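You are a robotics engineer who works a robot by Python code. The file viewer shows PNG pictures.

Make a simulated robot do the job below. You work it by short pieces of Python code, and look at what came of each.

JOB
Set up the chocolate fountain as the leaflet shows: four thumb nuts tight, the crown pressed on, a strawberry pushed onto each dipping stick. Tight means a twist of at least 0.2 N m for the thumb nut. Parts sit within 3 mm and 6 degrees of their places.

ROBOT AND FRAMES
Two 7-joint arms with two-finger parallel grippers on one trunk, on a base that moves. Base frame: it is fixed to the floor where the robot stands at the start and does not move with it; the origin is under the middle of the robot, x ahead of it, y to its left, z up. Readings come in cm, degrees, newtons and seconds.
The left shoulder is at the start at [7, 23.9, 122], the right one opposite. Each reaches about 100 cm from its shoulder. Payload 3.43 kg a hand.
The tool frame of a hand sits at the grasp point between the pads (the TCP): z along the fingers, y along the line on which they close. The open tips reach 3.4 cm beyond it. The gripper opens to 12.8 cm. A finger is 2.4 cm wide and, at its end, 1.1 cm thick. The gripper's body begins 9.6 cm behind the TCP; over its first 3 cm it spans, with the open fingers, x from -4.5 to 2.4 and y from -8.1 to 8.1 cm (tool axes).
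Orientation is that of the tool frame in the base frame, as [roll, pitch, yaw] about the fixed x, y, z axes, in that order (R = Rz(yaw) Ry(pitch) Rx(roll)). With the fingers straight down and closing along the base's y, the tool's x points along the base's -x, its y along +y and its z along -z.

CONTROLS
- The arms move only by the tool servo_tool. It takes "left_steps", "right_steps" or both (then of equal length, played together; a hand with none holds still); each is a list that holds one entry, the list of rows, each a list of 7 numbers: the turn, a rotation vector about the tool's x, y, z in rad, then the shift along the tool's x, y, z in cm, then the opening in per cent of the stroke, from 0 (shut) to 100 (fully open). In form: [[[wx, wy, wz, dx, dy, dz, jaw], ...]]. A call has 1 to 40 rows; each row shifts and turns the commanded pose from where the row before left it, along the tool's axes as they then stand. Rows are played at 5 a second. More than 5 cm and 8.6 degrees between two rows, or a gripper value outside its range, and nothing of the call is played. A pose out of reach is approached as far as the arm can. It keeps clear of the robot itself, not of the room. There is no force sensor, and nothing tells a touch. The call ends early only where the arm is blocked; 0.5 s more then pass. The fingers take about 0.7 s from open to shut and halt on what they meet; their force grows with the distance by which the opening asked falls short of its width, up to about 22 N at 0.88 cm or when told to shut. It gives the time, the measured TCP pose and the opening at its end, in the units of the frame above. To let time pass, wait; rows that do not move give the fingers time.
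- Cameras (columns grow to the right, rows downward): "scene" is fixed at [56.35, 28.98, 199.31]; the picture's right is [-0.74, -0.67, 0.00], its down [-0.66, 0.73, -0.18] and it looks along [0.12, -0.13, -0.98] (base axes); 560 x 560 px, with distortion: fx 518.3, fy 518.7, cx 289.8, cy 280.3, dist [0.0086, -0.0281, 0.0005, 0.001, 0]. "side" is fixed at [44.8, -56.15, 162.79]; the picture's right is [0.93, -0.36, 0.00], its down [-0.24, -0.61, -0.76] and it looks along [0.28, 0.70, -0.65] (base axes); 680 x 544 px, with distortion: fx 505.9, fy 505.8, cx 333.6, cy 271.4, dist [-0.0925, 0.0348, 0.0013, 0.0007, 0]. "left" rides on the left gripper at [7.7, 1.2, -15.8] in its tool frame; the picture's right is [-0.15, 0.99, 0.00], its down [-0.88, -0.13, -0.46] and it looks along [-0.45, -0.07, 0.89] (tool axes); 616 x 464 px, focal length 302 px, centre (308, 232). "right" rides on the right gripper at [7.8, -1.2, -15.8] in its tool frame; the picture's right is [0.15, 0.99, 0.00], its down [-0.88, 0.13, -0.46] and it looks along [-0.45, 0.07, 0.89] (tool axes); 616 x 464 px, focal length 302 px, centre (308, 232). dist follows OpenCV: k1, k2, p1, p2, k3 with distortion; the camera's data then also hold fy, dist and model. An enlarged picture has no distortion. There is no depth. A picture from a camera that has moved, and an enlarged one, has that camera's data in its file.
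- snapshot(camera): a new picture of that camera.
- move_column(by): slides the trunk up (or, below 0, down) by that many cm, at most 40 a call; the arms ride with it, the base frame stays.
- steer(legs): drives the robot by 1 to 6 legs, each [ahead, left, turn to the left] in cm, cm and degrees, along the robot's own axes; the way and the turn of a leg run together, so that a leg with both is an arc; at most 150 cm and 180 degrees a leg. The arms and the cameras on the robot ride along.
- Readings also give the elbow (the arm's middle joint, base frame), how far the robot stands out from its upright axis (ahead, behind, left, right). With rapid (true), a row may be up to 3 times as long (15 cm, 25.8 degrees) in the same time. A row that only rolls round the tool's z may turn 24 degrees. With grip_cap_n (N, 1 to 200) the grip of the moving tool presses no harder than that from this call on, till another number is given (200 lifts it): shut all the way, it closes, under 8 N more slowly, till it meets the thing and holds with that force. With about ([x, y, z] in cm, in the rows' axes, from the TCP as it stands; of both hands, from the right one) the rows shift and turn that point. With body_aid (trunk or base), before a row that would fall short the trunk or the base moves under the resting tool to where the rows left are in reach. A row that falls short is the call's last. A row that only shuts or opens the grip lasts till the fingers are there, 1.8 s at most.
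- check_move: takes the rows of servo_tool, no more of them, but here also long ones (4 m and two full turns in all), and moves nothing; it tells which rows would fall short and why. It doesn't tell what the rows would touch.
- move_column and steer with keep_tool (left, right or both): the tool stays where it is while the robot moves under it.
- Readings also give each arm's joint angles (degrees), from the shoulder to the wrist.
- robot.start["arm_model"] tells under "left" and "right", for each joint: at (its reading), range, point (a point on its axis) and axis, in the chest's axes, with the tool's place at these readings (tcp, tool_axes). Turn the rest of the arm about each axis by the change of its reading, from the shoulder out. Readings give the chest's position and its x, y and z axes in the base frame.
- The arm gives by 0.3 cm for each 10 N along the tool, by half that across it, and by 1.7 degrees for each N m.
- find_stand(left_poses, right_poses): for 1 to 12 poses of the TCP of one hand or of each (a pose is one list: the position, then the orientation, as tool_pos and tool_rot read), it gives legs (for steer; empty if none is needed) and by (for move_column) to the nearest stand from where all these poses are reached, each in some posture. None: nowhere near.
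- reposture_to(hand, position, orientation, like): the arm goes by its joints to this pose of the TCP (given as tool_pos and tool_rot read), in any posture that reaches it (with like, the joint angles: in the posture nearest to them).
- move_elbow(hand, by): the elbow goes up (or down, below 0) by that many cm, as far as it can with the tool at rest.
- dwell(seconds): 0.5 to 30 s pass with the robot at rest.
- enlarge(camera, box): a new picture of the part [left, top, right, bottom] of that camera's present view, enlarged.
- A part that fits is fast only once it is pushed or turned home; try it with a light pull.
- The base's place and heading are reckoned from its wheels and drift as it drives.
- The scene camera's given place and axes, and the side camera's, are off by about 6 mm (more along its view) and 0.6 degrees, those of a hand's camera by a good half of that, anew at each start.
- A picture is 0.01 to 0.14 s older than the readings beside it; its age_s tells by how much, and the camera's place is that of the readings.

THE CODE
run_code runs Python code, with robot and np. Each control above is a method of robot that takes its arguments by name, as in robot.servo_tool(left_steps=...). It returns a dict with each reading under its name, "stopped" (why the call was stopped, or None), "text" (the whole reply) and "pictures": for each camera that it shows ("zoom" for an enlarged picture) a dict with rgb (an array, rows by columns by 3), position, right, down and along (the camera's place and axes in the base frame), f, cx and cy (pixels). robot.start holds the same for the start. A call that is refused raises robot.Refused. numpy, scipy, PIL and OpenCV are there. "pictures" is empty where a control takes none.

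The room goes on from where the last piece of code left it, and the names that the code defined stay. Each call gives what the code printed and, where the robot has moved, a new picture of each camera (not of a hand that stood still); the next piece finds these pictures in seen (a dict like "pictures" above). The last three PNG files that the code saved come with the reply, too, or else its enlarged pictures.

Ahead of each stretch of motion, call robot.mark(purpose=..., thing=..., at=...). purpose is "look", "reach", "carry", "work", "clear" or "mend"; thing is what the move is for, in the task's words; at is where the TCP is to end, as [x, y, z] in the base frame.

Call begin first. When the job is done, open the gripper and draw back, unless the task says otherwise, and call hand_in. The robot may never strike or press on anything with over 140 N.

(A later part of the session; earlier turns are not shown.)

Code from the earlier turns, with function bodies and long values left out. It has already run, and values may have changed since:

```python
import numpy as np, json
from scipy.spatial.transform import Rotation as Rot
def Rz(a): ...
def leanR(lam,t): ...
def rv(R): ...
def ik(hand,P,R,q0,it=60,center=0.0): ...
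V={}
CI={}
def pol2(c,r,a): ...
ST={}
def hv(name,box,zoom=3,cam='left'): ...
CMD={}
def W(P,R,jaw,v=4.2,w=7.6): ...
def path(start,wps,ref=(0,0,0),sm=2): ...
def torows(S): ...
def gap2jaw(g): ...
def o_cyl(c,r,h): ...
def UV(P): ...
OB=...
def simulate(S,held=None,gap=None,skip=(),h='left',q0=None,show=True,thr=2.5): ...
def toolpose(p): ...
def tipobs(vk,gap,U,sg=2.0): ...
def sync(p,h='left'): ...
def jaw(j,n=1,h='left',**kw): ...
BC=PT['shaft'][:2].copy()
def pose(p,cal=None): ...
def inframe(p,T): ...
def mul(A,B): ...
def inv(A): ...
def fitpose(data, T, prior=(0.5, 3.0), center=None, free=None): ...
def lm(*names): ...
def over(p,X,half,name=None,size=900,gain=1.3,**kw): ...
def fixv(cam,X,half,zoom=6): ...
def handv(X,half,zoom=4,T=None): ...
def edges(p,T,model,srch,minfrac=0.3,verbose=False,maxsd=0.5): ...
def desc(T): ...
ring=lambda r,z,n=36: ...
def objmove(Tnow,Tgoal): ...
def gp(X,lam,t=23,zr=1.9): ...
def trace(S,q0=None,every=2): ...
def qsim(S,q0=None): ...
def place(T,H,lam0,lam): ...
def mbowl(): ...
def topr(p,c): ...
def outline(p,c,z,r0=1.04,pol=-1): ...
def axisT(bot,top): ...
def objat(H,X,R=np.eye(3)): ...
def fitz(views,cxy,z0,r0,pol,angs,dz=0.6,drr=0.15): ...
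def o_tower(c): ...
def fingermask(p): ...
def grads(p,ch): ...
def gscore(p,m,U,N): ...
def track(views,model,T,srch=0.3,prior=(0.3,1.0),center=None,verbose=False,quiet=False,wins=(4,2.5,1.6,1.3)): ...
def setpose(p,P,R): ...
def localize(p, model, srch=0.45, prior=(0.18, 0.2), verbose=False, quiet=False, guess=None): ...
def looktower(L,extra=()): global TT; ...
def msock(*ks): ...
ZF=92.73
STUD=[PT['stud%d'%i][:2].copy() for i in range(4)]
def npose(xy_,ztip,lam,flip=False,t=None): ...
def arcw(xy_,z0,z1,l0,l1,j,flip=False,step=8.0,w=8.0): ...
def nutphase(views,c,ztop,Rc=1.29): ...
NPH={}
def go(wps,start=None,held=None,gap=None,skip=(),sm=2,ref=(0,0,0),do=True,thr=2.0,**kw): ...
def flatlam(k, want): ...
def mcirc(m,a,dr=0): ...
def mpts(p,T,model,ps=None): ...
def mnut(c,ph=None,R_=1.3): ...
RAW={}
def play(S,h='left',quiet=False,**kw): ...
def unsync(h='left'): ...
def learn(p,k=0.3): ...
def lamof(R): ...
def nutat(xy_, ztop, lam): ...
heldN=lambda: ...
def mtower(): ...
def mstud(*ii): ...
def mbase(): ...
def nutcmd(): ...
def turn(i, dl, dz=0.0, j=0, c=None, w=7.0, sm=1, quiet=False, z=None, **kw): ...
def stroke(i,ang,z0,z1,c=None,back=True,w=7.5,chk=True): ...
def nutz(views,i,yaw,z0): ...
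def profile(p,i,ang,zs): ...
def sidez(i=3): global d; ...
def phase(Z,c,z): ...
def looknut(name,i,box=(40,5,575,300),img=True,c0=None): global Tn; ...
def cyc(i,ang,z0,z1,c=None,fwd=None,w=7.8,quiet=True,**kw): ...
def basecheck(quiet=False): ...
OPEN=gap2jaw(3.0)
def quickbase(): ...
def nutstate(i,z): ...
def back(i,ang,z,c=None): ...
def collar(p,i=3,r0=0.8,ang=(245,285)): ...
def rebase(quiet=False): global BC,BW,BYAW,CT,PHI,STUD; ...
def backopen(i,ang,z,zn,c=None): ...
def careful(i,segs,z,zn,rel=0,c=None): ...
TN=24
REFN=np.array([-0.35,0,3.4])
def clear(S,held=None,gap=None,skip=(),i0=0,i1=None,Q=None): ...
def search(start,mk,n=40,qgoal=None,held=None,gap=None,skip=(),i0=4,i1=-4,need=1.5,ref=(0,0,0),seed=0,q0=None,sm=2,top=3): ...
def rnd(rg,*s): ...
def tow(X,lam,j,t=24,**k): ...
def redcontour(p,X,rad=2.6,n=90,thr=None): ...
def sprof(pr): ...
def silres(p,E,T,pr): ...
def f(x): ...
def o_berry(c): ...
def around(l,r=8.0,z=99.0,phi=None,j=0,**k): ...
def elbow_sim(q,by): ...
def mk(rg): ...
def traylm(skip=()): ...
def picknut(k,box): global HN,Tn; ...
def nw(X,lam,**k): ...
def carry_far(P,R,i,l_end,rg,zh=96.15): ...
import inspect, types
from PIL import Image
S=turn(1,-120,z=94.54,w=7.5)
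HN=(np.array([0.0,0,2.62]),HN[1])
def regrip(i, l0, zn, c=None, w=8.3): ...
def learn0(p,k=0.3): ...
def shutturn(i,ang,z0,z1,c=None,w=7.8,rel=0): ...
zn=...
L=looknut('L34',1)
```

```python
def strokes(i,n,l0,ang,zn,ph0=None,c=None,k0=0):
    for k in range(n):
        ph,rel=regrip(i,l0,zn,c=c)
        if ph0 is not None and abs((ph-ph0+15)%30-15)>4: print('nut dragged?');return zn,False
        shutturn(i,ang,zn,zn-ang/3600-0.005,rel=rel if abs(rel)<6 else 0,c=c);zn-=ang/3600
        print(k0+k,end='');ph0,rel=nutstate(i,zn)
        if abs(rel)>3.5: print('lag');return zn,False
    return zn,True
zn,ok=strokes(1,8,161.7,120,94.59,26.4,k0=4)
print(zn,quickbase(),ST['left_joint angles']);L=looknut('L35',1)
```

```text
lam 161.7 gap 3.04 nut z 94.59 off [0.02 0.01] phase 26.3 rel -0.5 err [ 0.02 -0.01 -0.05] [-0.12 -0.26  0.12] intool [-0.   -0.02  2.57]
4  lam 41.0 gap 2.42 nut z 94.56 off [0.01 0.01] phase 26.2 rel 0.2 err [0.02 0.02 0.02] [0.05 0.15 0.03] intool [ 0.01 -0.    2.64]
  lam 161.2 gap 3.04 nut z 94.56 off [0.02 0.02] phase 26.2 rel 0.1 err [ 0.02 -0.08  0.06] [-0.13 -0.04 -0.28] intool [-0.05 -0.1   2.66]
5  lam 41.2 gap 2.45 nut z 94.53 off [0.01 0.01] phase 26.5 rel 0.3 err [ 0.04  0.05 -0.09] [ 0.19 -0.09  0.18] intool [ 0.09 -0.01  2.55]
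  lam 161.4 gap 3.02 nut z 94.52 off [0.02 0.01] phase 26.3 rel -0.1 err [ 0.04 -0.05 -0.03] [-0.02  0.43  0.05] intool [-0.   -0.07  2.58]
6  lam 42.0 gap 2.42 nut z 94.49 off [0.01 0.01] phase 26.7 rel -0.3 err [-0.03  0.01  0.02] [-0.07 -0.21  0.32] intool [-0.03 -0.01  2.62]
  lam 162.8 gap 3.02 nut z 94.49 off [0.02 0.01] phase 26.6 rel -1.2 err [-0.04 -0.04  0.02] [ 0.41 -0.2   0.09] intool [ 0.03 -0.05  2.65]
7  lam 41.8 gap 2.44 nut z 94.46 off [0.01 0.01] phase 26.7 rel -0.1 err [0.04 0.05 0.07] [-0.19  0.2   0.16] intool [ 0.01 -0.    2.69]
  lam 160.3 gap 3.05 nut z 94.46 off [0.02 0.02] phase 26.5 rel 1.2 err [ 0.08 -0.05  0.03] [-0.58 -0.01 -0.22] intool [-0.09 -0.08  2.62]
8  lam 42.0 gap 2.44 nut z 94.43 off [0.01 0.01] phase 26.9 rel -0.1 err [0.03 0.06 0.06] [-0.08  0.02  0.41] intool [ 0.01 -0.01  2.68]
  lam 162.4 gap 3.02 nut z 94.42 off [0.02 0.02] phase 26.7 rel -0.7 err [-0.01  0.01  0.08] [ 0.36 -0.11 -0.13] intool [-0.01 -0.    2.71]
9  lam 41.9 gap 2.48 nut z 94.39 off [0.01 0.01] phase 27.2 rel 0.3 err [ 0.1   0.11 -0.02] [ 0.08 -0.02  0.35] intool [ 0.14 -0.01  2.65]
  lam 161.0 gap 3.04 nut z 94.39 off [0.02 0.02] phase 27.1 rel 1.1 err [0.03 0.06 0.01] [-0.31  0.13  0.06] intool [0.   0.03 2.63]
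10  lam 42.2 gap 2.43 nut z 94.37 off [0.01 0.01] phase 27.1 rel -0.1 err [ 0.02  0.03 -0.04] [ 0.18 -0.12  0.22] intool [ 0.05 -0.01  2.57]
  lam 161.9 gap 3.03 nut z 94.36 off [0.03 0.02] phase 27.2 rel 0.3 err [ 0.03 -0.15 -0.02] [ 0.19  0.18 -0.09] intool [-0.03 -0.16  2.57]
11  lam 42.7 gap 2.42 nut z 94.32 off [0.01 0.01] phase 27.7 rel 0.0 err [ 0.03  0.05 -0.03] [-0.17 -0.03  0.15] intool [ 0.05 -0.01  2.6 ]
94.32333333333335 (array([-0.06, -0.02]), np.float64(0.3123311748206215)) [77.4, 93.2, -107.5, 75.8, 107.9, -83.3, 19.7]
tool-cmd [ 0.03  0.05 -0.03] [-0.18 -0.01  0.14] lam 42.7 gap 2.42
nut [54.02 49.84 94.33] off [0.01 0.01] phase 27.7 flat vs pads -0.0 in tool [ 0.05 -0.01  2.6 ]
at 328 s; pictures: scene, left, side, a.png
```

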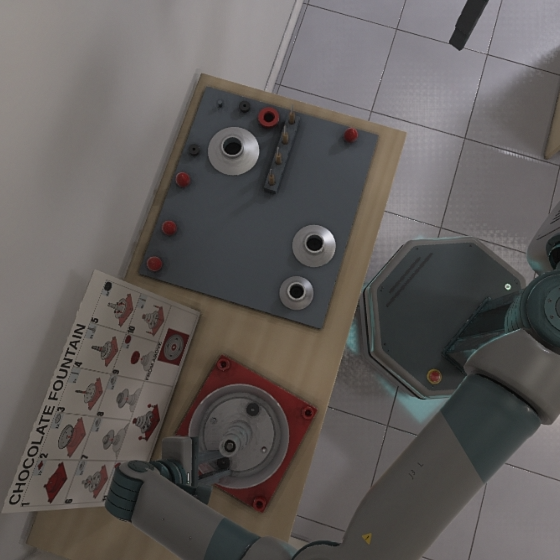

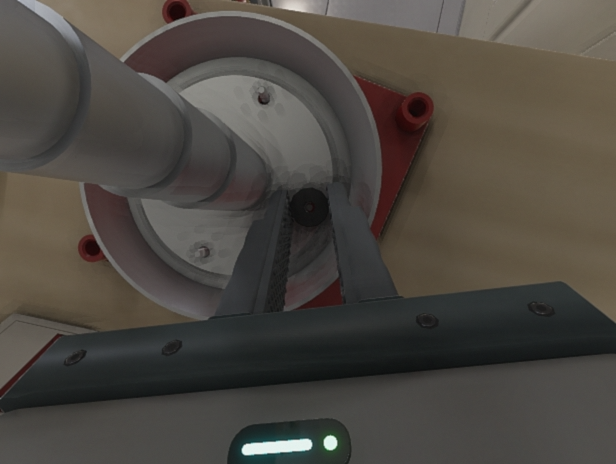

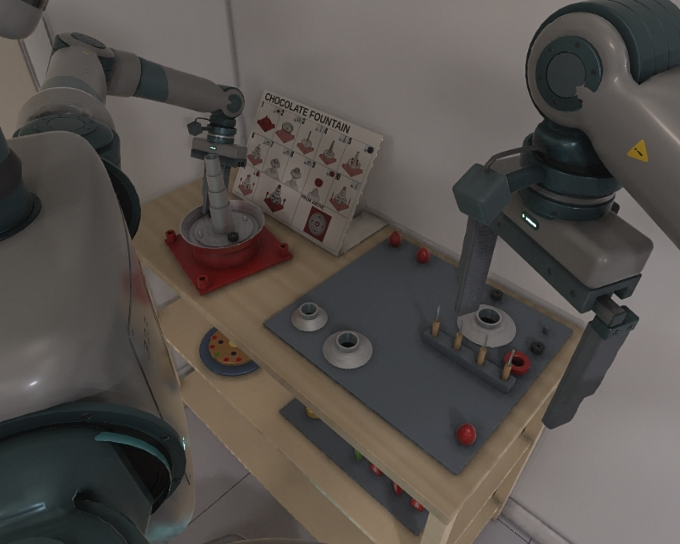

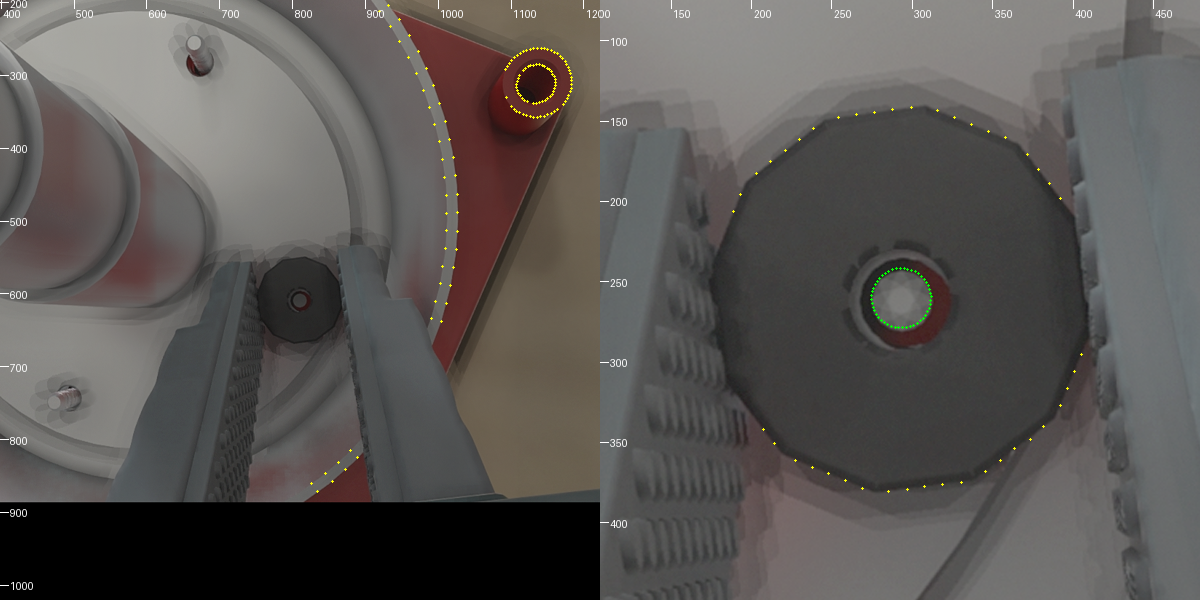

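```python
def finish(i,l0,zn,segs=(40,40,40),c=None):
    ph0,rel=regrip(i,l0,zn,c=c);print('   base',quickbase())
    for k,a in enumerate(segs):
        if k==0: shutturn(i,a,zn,zn-0.01,rel=rel if abs(rel)<6 else 0,c=c)
        else: play(turn(i,-a,c=STUD[i] if c is None else c,z=zn-0.01*(k+1),w=7.5),quiet=True)
        ph,rel1=nutstate(i,zn);b=quickbase();slip=(ph-(ph0-a)+15)%30-15;ph0=ph
        print('    base',b[0],round(b[1],2),'slip %.1f'%slip)
        if abs(slip)>3 or abs(b[1])>0.8: return True
    return False
print(finish(1,162.5,94.325));L=looknut('L36',1)
```

```text
lam 162.8 gap 3.02 nut z 94.33 off [0.03 0.02] phase 27.4 rel -0.4 err [-0.06  0.08 -0.01] [ 0.04 -0.07  0.12] intool [0.1  0.04 2.65]
   base (array([-0.05, -0.02]), np.float64(0.30645034771559504))
  lam 122.5 gap 2.44 nut z 94.32 off [0.03 0.01] phase 17.7 rel 0.2 err [-0.03  0.08  0.03] [0.04 0.23 0.49] intool [ 0.08 -0.01  2.68]
    base [-0.05 -0.02] 0.3 slip 0.3
  lam 82.5 gap 2.44 nut z 94.32 off [0.02 0.01] phase 7.9 rel 0.4 err [0.03 0.1  0.03] [0.07 0.17 0.48] intool [ 0.08 -0.01  2.67]
    base [-0.06 -0.03] 0.29 slip 0.2
  lam 42.7 gap 2.44 nut z 94.30 off [0.02 0.01] phase 27.8 rel 0.1 err [0.07 0.08 0.02] [ 0.19 -0.15  0.4 ] intool [ 0.08 -0.01  2.67]
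    base [-0.08 -0.06] 0.16 slip -0.1
False
tool-cmd [0.07 0.08 0.02] [ 0.14 -0.14  0.38] lam 42.8 gap 2.44
nut [54.03 49.85 94.3 ] off [0.02 0.02] phase 27.8 flat vs pads 0.1 in tool [ 0.08 -0.01  2.67]
at 338 s; pictures: scene, side, a.png
```

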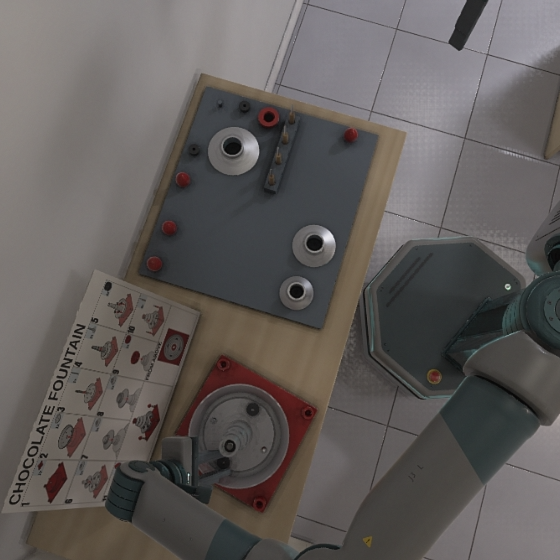

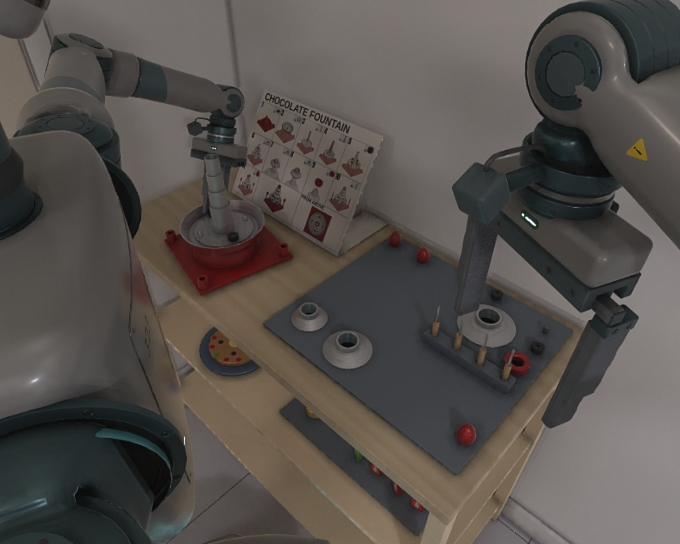

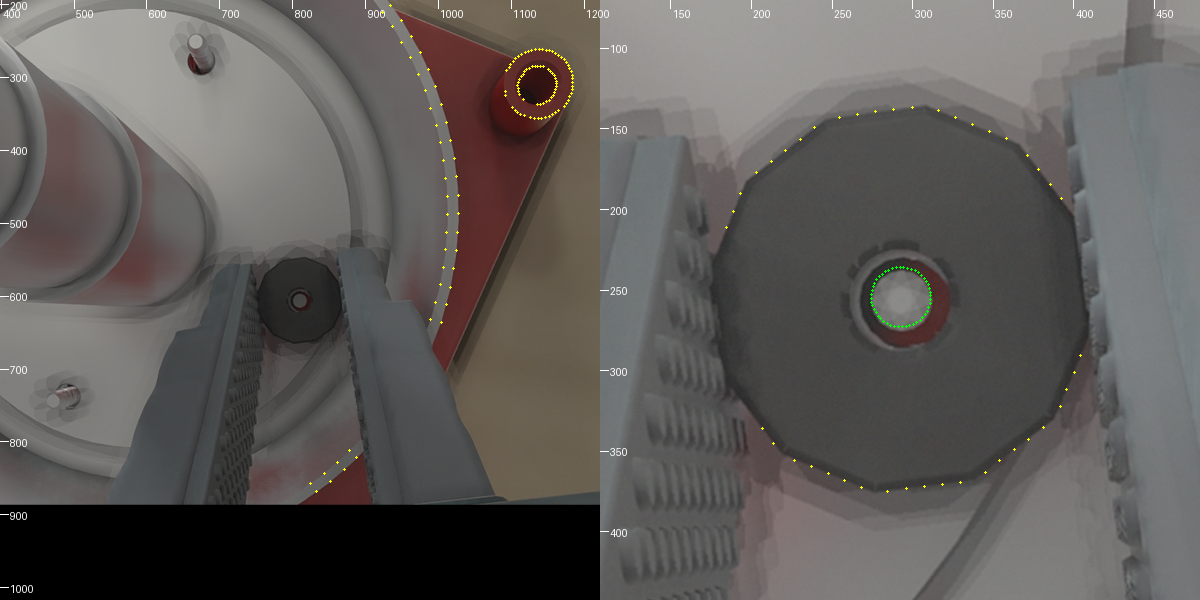

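```python
print(finish(1,162.7,94.30,segs=(20,20,40,40)));L=looknut('L37',1)
```

```text
lam 162.4 gap 3.02 nut z 94.28 off [0.03 0.02] phase 27.6 rel 0.2 err [-0.08 -0.06  0.18] [-0.26 -0.14  0.14] intool [-0.02 -0.12  2.83]
   base (array([-0.05, -0.03]), np.float64(0.30264877318702016))
  lam 142.7 gap 2.42 nut z 94.28 off [0.03 0.02] phase 8.8 rel 1.1 err [0.03 0.01 0.04] [-0.1   0.25  0.65] intool [-0.02 -0.01  2.66]
    base [-0.05 -0.03] 0.29 slip 1.2
  lam 123.3 gap 2.47 nut z 94.29 off [0.03 0.01] phase 26.8 rel 8.6 err [-0.02  0.06  0.06] [0.34 0.2  0.6 ] intool [ 0.06 -0.01  2.69]
    base [-0.06 -0.03] 0.28 slip 8.0
True
tool-cmd [-0.02  0.05  0.06] [0.38 0.22 0.6 ] lam 123.3 gap 2.47
nut [54.05 49.84 94.3 ] off [0.03 0.01] phase 26.8 flat vs pads 8.5 in tool [ 0.06 -0.01  2.69]
at 345 s; pictures: scene, left, side, a.png
```

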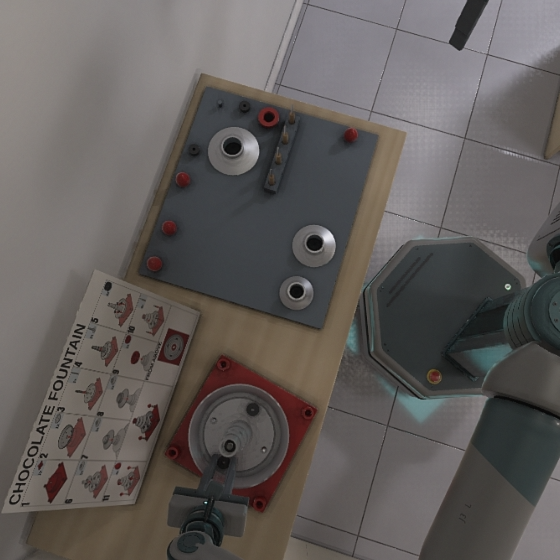

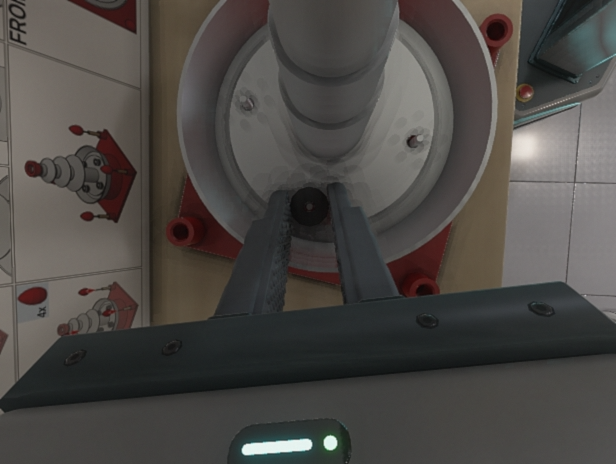

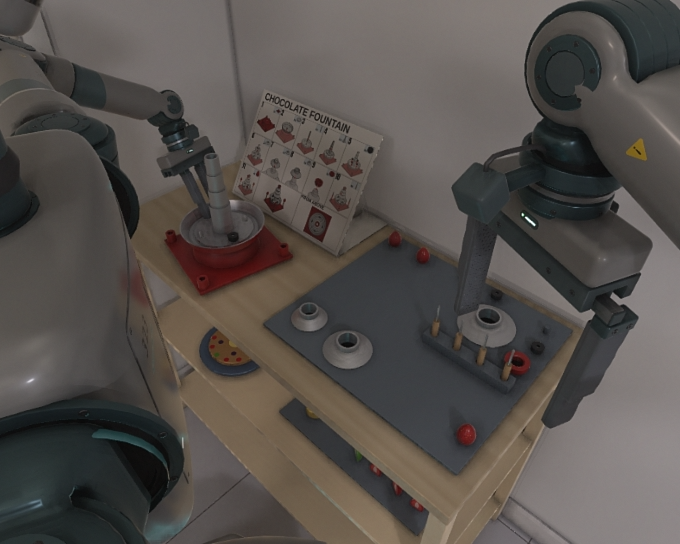

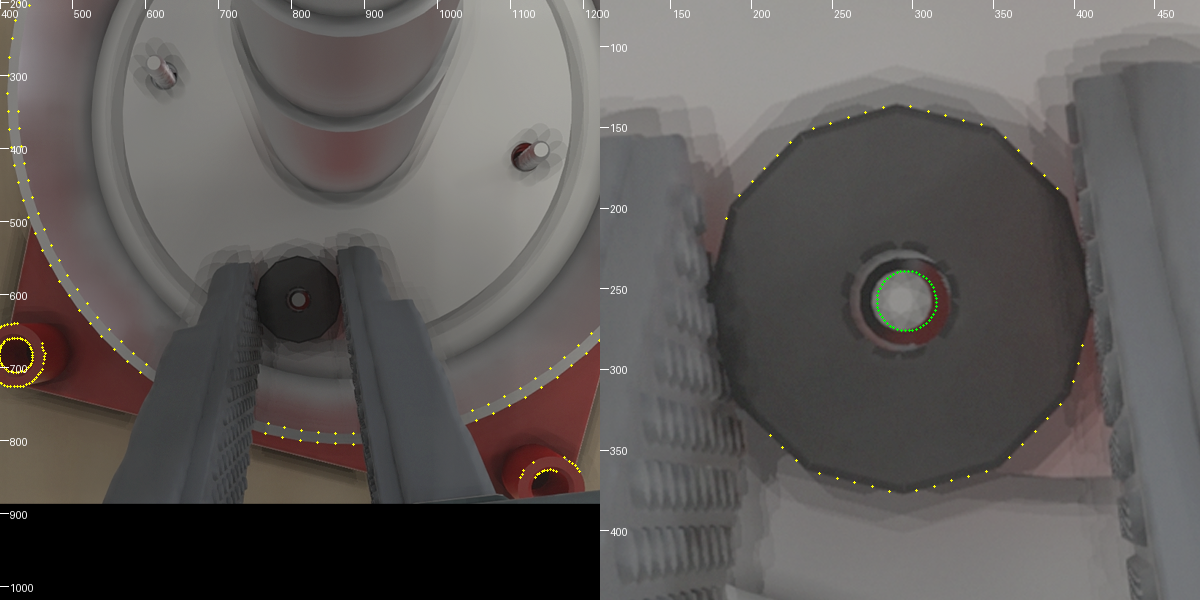

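```python
play(turn(1,-12,z=94.28,w=5),quiet=True);nutstate(1,94.3);La=V['Lq'];print(quickbase())
Image.new('RGB',(8,8)).save('a.png')
```

```text
lam 111.2 gap 2.47 nut z 94.30 off [0.02 0.  ] phase 26.9 rel -9.3 err [ 0.01 -0.02  0.05] [0.43 0.04 0.31] intool [-0.01 -0.01  2.64]
(array([-0.05, -0.03]), np.float64(0.29822565278866414))
at 347 s; pictures: scene, left, side, a.png
```

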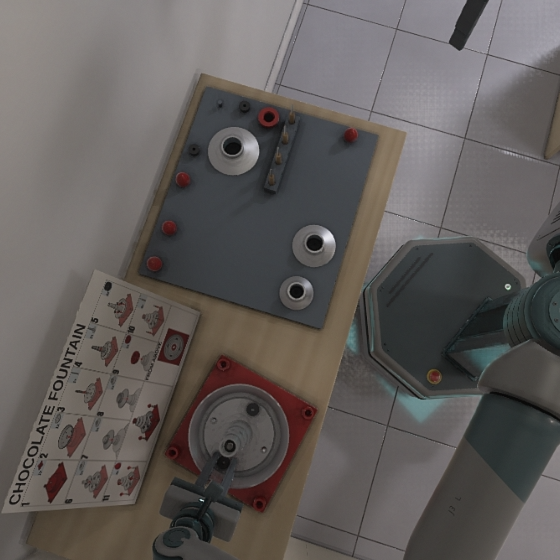

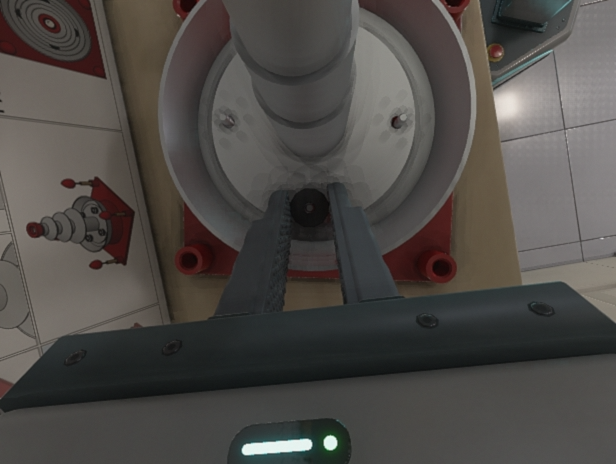

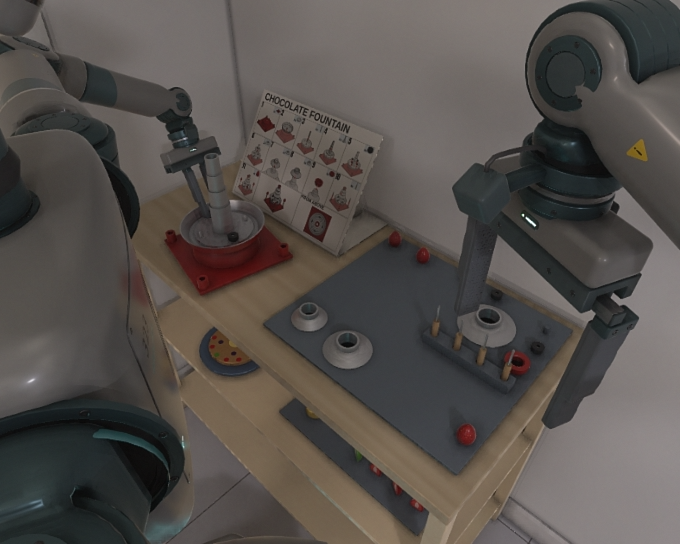

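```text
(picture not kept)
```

```python
def precise(name):
    L=hv(name,(40,5,575,300),3.5);return localize(L,mbase(),guess=CMD['left'][0],quiet=True),L
(Pa,Ra),La=precise('La')
robot.mark(purpose='clear',thing='thumb nut',at=[float(v) for v in CMD['left'][0]])
jaw(OPEN,2)
(Pb,Rb),Lb=precise('Lb')
print('spring',Pb-Pa,np.degrees(rv(Rb@Ra.T)));nutstate(1,94.3)
Image.new('RGB',(8,8)).save('a.png')
```

```text
gap 2.98 None
spring [-0.08 -0.02 -0.05] [-0.07 -0.02 -0.14]
  lam 111.1 gap 2.98 nut z 94.30 off [0.02 0.  ] phase 26.8 rel -9.2 err [-0.07 -0.04 -0.  ] [0.37 0.01 0.19] intool [ 0.01 -0.09  2.6 ]
at 347 s; pictures: scene, left, side, a.png
```

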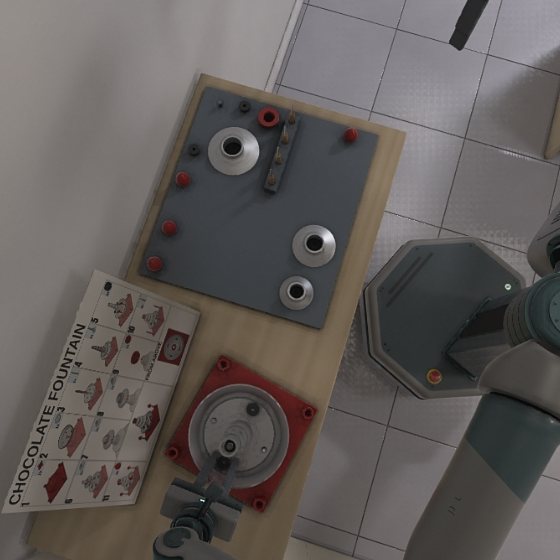

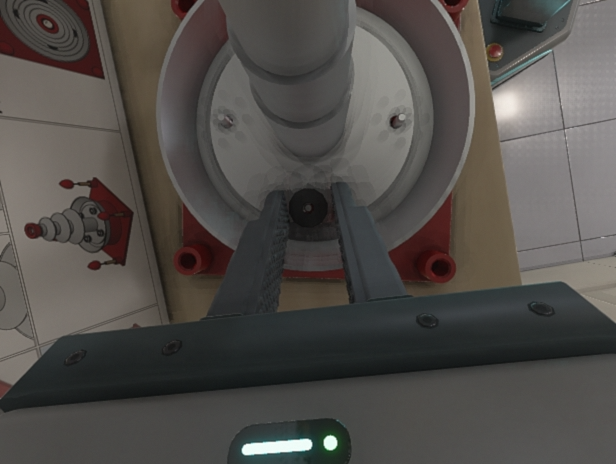

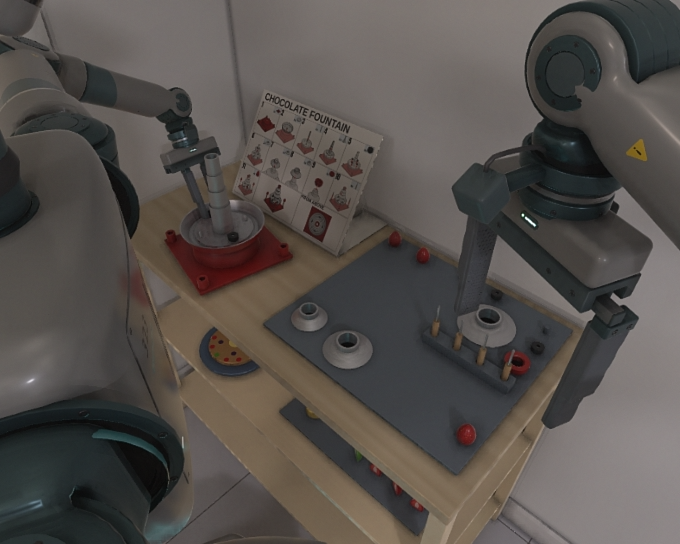

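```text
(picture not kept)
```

```python
OB.pop('stud1');OB['nutS1']=o_cyl([*STUD[1],ZF],1.3,1.6)
learn(Lb,0.5);P,R,j=unsync();print(P,lamof(R),ST['left_joint angles'])
print(robot.start['arm_model']['left'].keys() if isinstance(robot.start['arm_model']['left'],dict) else '')
print([ (jn['range']) for jn in robot.start['arm_model']['left']['joints']] if 'joints' in robot.start['arm_model']['left'] else robot.start['arm_model']['left'])
print(V['Lp']['st']['left_joint angles'],NPH,TN,REFN,CI['nut2'],CI['nut3'])
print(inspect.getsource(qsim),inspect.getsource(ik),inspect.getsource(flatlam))
Image.new('RGB',(8,8)).save('a.png')
```

```text
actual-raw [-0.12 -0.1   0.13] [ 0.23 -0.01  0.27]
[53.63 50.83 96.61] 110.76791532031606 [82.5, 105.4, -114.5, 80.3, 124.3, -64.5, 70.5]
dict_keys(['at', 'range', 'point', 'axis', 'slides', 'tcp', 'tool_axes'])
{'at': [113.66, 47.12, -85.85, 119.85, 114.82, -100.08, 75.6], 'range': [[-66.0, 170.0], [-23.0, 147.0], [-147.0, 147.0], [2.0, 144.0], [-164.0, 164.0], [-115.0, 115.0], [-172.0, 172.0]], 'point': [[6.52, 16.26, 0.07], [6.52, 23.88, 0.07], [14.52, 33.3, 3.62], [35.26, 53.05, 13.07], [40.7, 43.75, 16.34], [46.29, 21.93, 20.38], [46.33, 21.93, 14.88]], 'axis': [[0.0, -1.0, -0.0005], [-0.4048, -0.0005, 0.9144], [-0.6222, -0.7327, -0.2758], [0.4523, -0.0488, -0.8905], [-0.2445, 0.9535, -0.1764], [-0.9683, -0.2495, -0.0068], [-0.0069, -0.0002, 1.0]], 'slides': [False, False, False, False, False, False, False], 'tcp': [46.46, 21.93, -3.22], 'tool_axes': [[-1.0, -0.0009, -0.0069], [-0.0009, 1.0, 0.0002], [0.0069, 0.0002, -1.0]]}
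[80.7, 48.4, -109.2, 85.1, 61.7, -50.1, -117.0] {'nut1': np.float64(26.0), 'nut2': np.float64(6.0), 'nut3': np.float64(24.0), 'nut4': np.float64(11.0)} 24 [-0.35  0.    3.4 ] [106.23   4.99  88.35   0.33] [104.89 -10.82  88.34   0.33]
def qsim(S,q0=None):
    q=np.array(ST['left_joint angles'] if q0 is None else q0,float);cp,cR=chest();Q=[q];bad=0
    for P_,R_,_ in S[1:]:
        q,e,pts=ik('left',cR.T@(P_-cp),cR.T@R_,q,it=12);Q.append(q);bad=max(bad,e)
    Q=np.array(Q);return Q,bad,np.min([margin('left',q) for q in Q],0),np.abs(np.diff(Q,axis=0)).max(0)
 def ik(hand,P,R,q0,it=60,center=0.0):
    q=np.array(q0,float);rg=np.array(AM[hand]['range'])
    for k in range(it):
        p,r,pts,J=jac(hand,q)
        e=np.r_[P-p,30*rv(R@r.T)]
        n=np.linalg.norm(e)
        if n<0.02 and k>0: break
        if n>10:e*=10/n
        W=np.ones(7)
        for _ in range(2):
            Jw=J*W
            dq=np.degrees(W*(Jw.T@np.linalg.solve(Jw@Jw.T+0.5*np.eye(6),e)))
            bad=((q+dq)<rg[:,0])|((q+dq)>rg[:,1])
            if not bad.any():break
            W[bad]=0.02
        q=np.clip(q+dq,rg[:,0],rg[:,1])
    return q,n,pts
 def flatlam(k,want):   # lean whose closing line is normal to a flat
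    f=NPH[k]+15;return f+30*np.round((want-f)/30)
at 347 s; pictures: a.png
```

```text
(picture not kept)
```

```python
lam2=flatlam('nut2',171);Pg,Rg=npose(CI['nut2'],87.55,lam2);print(lam2,Pg)
def back_far(P,R,Pg,Rg,rg,l0):
    a=rnd(rg,4,4,1.5,15,4,4,15,1.5)
    w=[W(P+[0,0,2.2],R,OPEN,v=1.5)]
    for l in np.arange(l0-22,-22,-25): w.append(tow(np.r_[pol2(BC,8.0,l+3),98.0],l,OPEN,w=8.4))
    w+=[tow(np.array([68,35,99])+np.r_[a[4:6],a[7]],315+a[6],26,w=8.4),tow(np.array([80,20,98.5])+a[:3],245+a[3],27,w=8.4),W(Pg+[-3,0.5,7],Rz(8)@Rg,gap2jaw(3.6),w=8.4),W(Pg+[0,0,4.5],Rg,gap2jaw(3.5),v=2.5),W(Pg+[0,0,2.0],Rg,gap2jaw(3.4),v=1.5)]
    return w
w=search(CMD['left'],lambda rg:back_far(P,R,Pg,Rg,rg,111),n=25,qgoal=[(2,-109,0.1)],i0=4,i1=-4,need=1.5)
S,q=go(w,do=False,thr=2.0)
Image.new('RGB',(8,8)).save('a.png')
```

```text
171.0 [105.18   5.16  90.8 ]
cost 21.6 rows 42 [  81   35 -110   74   73  -45 -139] [80 42 32 29 40 18 33] [ 2  3  2  6  4  5 10] (np.float64(2.450494700301749), 'nutS1', 4)
rows 42 ikerr 0.01 margins [80 42 32 29 40 18 33] qend [  81   35 -110   74   73  -45 -139] elbow [ 70.  24. 129.] 
  near: [('fing', 'nutS1', 0.2, 0), ('fing', 'tower', 0.29, 0), ('fing', 'bowl', 0.76, 0), ('fing', 'nut2', 0.98, 42)]
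every row is in reach
at 347 s; pictures: scene, side, a.png
```

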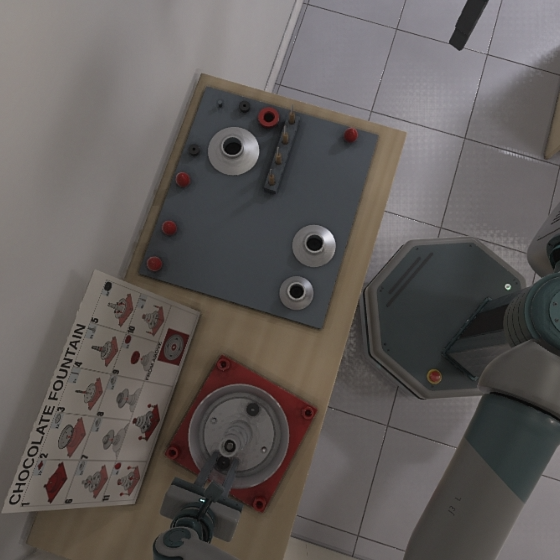

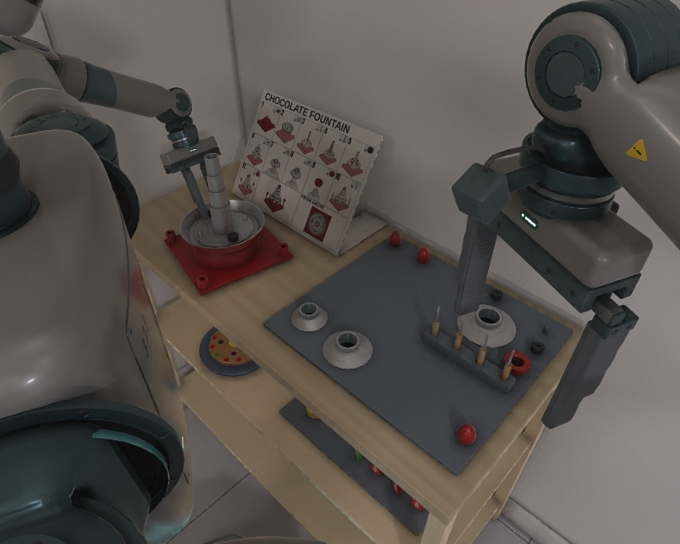

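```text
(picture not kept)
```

```python
for k in w:
    if k['w']>8.3: k['w']=8.55
w[0]['v']=1.8;w[-2]['v']=3.5;w[-3]['v']=4.6
S=path(CMD['left'],w);print(len(S)-1,np.degrees(np.linalg.norm(np.array(torows(S))[:,:3],axis=1)).max())
robot.mark(purpose='reach',thing='thumb nut',at=[float(v) for v in Pg])
S,q=go(w,thr=2.0)
L=hv('Lp',(60,5,560,330),3);P,R=localize(L,traylm(),guess=CMD['left'][0],prior=(0.2,0.2));print(P-CMD['left'][0],np.degrees(rv(R@CMD['left'][1].T)))
over(L,CI['nut2'][:3],12,'a.png',size=800,gain=1.6)
```

```text
41 8.358130035862875
rows 41 ikerr 0.02 margins [80 42 32 29 40 18 33] qend [  81   35 -110   74   73  -45 -139] elbow [ 70.  24. 129.] 
  near: [('fing', 'nutS1', 0.2, 0), ('fing', 'tower', 0.29, 0), ('fing', 'bowl', 0.76, 0), ('fing', 'nut2', 0.98, 41)]
every row is in reach
t 356.5 cmd [105.18   5.16  92.8 ] read-cmd [0.07 0.28 0.03] [ 0.18 -0.03  0.08] cam-cmd [0.12 0.26 0.08] [ 0.07 -0.07  0.03] gap 3.53 
  q [80.5, 36.3, -109.3, 75.2, 70.7, -44.5, -138.0] elbow [70.04, 24.15, 129.76] chest [28.17, -22.99, 136.54]
track d [ 0.   -0.22  0.06] [ 0.08  0.04 -0.08] sd [0.01 0.01 0.02 0.07 0.1  0.02] le:hole 55/0.17 le:poly 72/0.16 le:tL_I 26/0.10 le:tL_B 55/0.22
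[-0.05  0.3  -0.05] [ 0.04 -0.09  0.14]
at 357 s; pictures: scene, left, side, a.png
```

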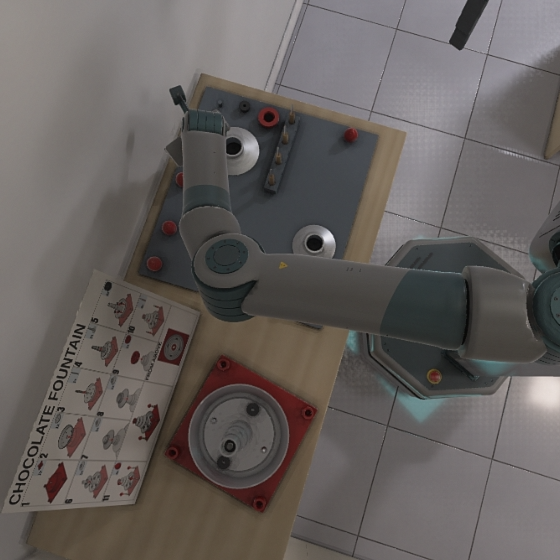

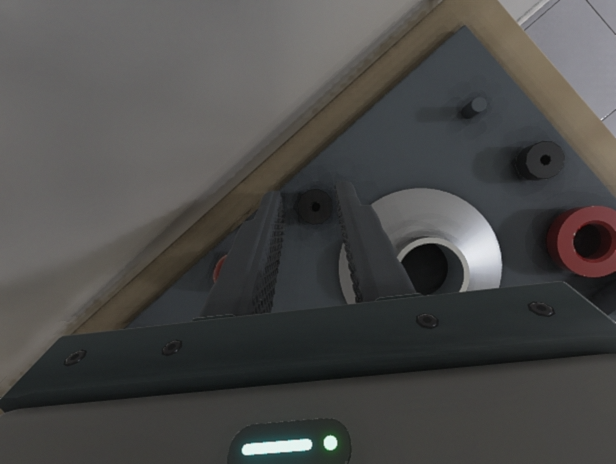

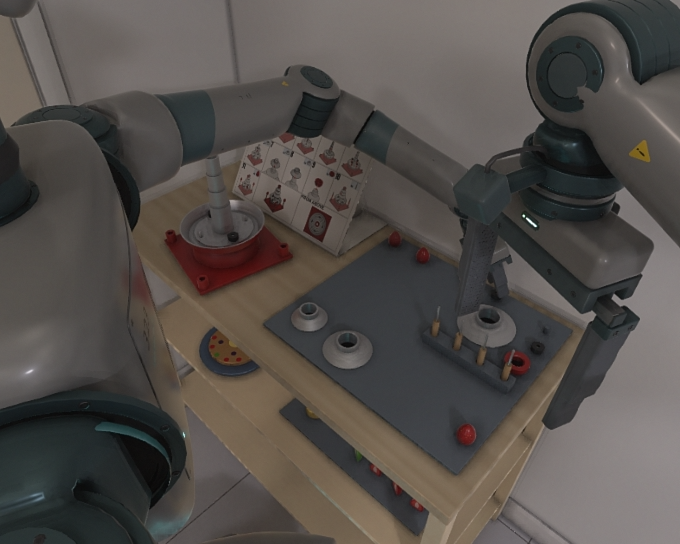

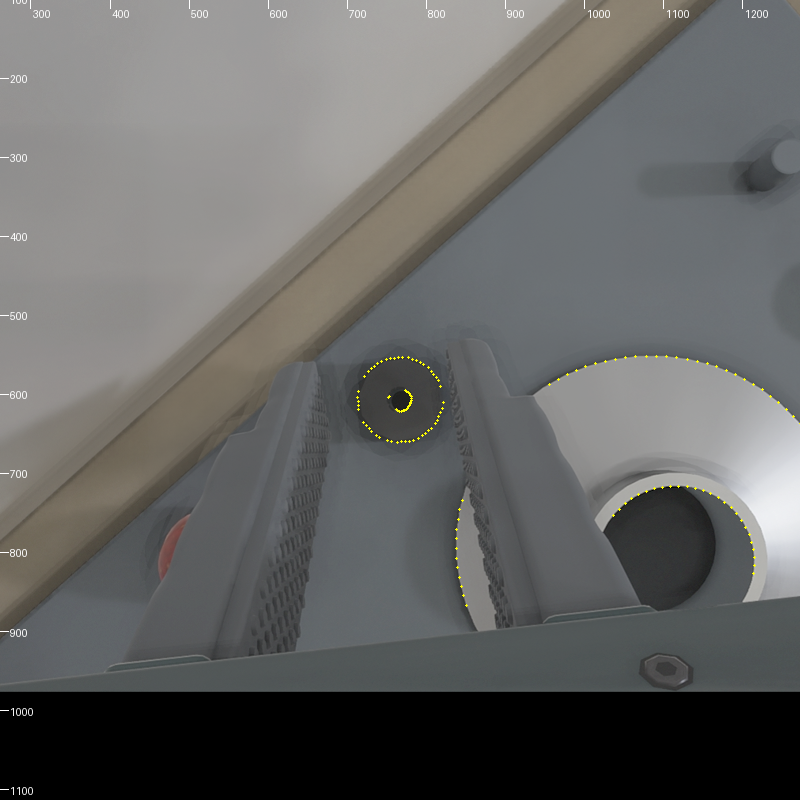

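```python
picknut('nut2',(100,5,615,330));print(ST['left_joint angles'])
P,R,j=unsync();HNk=HN
w=search(CMD['left'],lambda rg:carry_far(P,R,0,360+10,rg),n=25,qgoal=[(2,-109,0.1)],held=heldN(),gap=2.5,i0=4,i1=-4,need=1.5)
S,q=go(w,do=False,held=heldN(),gap=2.5,ref=HN[0])
```

```text
track d [ 0.01 -0.22  0.05] [ 0.04  0.16 -0.08] sd [0.01 0.01 0.02 0.06 0.06 0.01] le:hole 59/0.15 le:poly 82/0.22 le:tL_I 26/0.13 le:tL_B 55/0.22 le:cr_O 39/0.27
actual-raw [-0.06  0.3  -0.03] [ 0.08 -0.21  0.14]
track d [ 0. -0. -0.] [ 0.   -0.    0.01] sd [0.   0.   0.02 0.01 0.01 1.07] le:poly 50/0.12
[106.23   4.99  88.35] tilt [-0. -0.] yaw 6.01
sync [-0.06  0.3  -0.03] [ 0.08 -0.21  0.14]
rows 5 ikerr 0.00 margins [90 58 38 70 93 71 33] qend [  78   35 -109   72   71  -43 -139] elbow [ 71.  23. 128.] 
  near: [('fing', 'nut2', 0.18, 5), ('fing', 'tray', 0.44, 5), ('fing', 'tierL', 0.53, 5)]
gap 2.46 None
track d [-0.04 -0.02  0.07] [ 0.04  0.15 -0.04] sd [0.01 0.01 0.02 0.06 0.06 0.02] le:hole 40/0.18 le:poly 21/0.48 le:tL_I 29/0.09 le:tL_B 50/0.20 le:cr_O 27/0.22
actual-raw [ 0.1   0.02 -0.17] [-0.    0.04  0.2 ]
track d [-0.02 -0.07  0.01] [ 0.   -0.   -0.27] sd [0.   0.01 0.04 0.01 0.01 1.02] le:poly 35/0.11
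[106.21   4.92  88.36] tilt [-0. -0.] yaw 5.74
nut top in tool [-0.08 -0.01  2.47]
[78.5, 34.8, -109.0, 72.4, 70.7, -43.2, -138.7]
cost 15.9 rows 28 [  80   85 -106   84   95  -88    8] [83 58 38 30 69 22 33] [ 2  4  0  8  4  5 12] (np.float64(2.2744968657674915), 'bowl', 23)
rows 28 ikerr 0.01 margins [83 58 38 30 69 22 33] qend [  80   85 -106   84   95  -88    8] elbow [ 41.  43. 135.] 
  near: [('held', 'tray', 0.1, 0), ('fing', 'tray', 0.39, 0), ('held', 'stud0', 0.65, 28), ('fing', 'tierL', 0.67, 0), ('fing', 'stud0', 1.27, 28), ('held', 'tierL', 1.59, 0), ('held', 'tower', 1.83, 28), ('fing', 'tower', 1.85, 26)]
every row is in reach
at 359 s; pictures: scene, left, side, a.png
```

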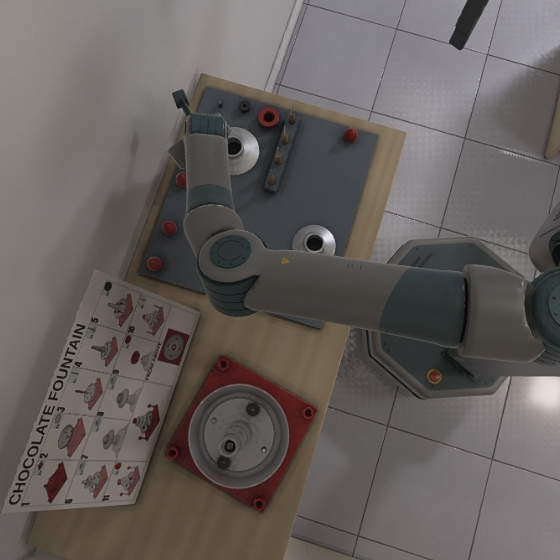

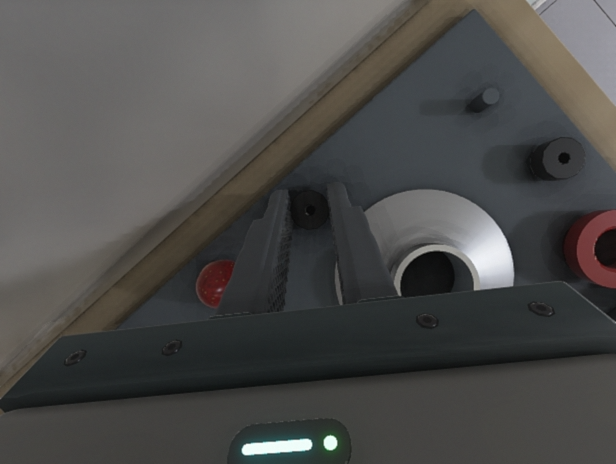

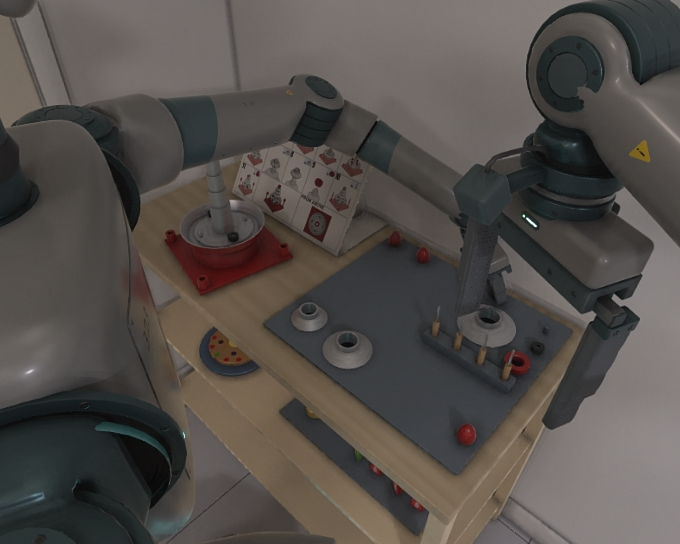

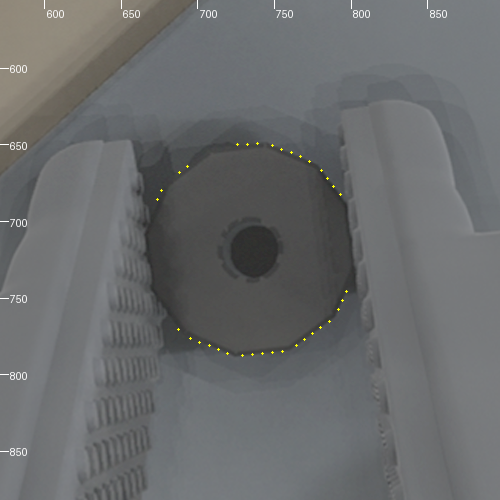

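```python
w=search(CMD['left'],lambda rg:carry_far(P,R,0,360,rg),n=25,qgoal=[(2,-109,0.1)],held=heldN(),gap=2.5,i0=4,i1=-4,need=1.5,ref=HN[0])
robot.mark(purpose='carry',thing='thumb nut',at=[float(v) for v in w[-1]['P']])
S,q=go(w,held=heldN(),gap=2.5,ref=HN[0])
L=looknut('L38',0)
# simulate the strokes from here
keep=CMD['left'];S1=turn(0,72,z=94.6);CMD['left']=S1[-1];S2=turn(0,-120,z=94.3,j=OPEN);CMD['left']=keep
q=simulate(S1,thr=1,skip=('stud0',));q=simulate(S2,thr=1,q0=q,skip=('stud0',))
```

```text
cost 15.4 rows 27 [  81   85 -106   88   91  -88    2] [83 58 38 30 73 22 33] [ 2  4  0  8  4  5 12] (np.float64(2.402024389045371), 'bowl', 22)
rows 27 ikerr 0.01 margins [83 58 38 30 73 22 33] qend [  81   85 -106   88   91  -88    2] elbow [ 41.  43. 135.] 
  near: [('held', 'tray', 0.1, 0), ('fing', 'tray', 0.39, 0), ('held', 'stud0', 0.65, 27), ('fing', 'tierL', 0.67, 0), ('fing', 'stud0', 1.27, 27), ('held', 'tierL', 1.59, 0), ('fing', 'tower', 1.62, 25), ('held', 'tower', 1.83, 27)]
every row is in reach
t 364.8 cmd [61.85 45.43 98.44] read-cmd [0.33 0.32 0.02] [ 0.22 -0.18 -0.25] cam-cmd [0.29 0.11 0.11] [ 0.24 -0.04 -0.18] gap 2.46 
  q [77.8, 85.3, -102.9, 87.8, 90.5, -88.6, 2.3] elbow [40.97, 43.47, 134.77] chest [27.92, -22.81, 136.8]
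tool-cmd [0.15 0.12 0.08] [ 0.03 -0.12 -0.4 ] lam 359.5 gap 2.46
nut [61.09 45.55 96.18] off [0.17 0.13] phase 14.2 flat vs pads -0.4 in tool [-0.12 -0.    2.5 ]
rows 12 ikerr 0.01 margins [ 93  57  42  57  45  27 124] qend [  73   90 -105   76  119  -75   48] elbow [ 37.  44. 135.] 
  near: [('fing', 'tower', 0.57, 12)]
rows 19 ikerr 0.01 margins [ 94  57  41  41  45  29 124] qend [  76   87 -106  103   70  -83  -26] elbow [ 39.  44. 135.] 
  near: [('fing', 'bowl', 0.23, 19), ('fing', 'tower', 0.27, 19)]
at 365 s; pictures: scene, left, side, a.png
```

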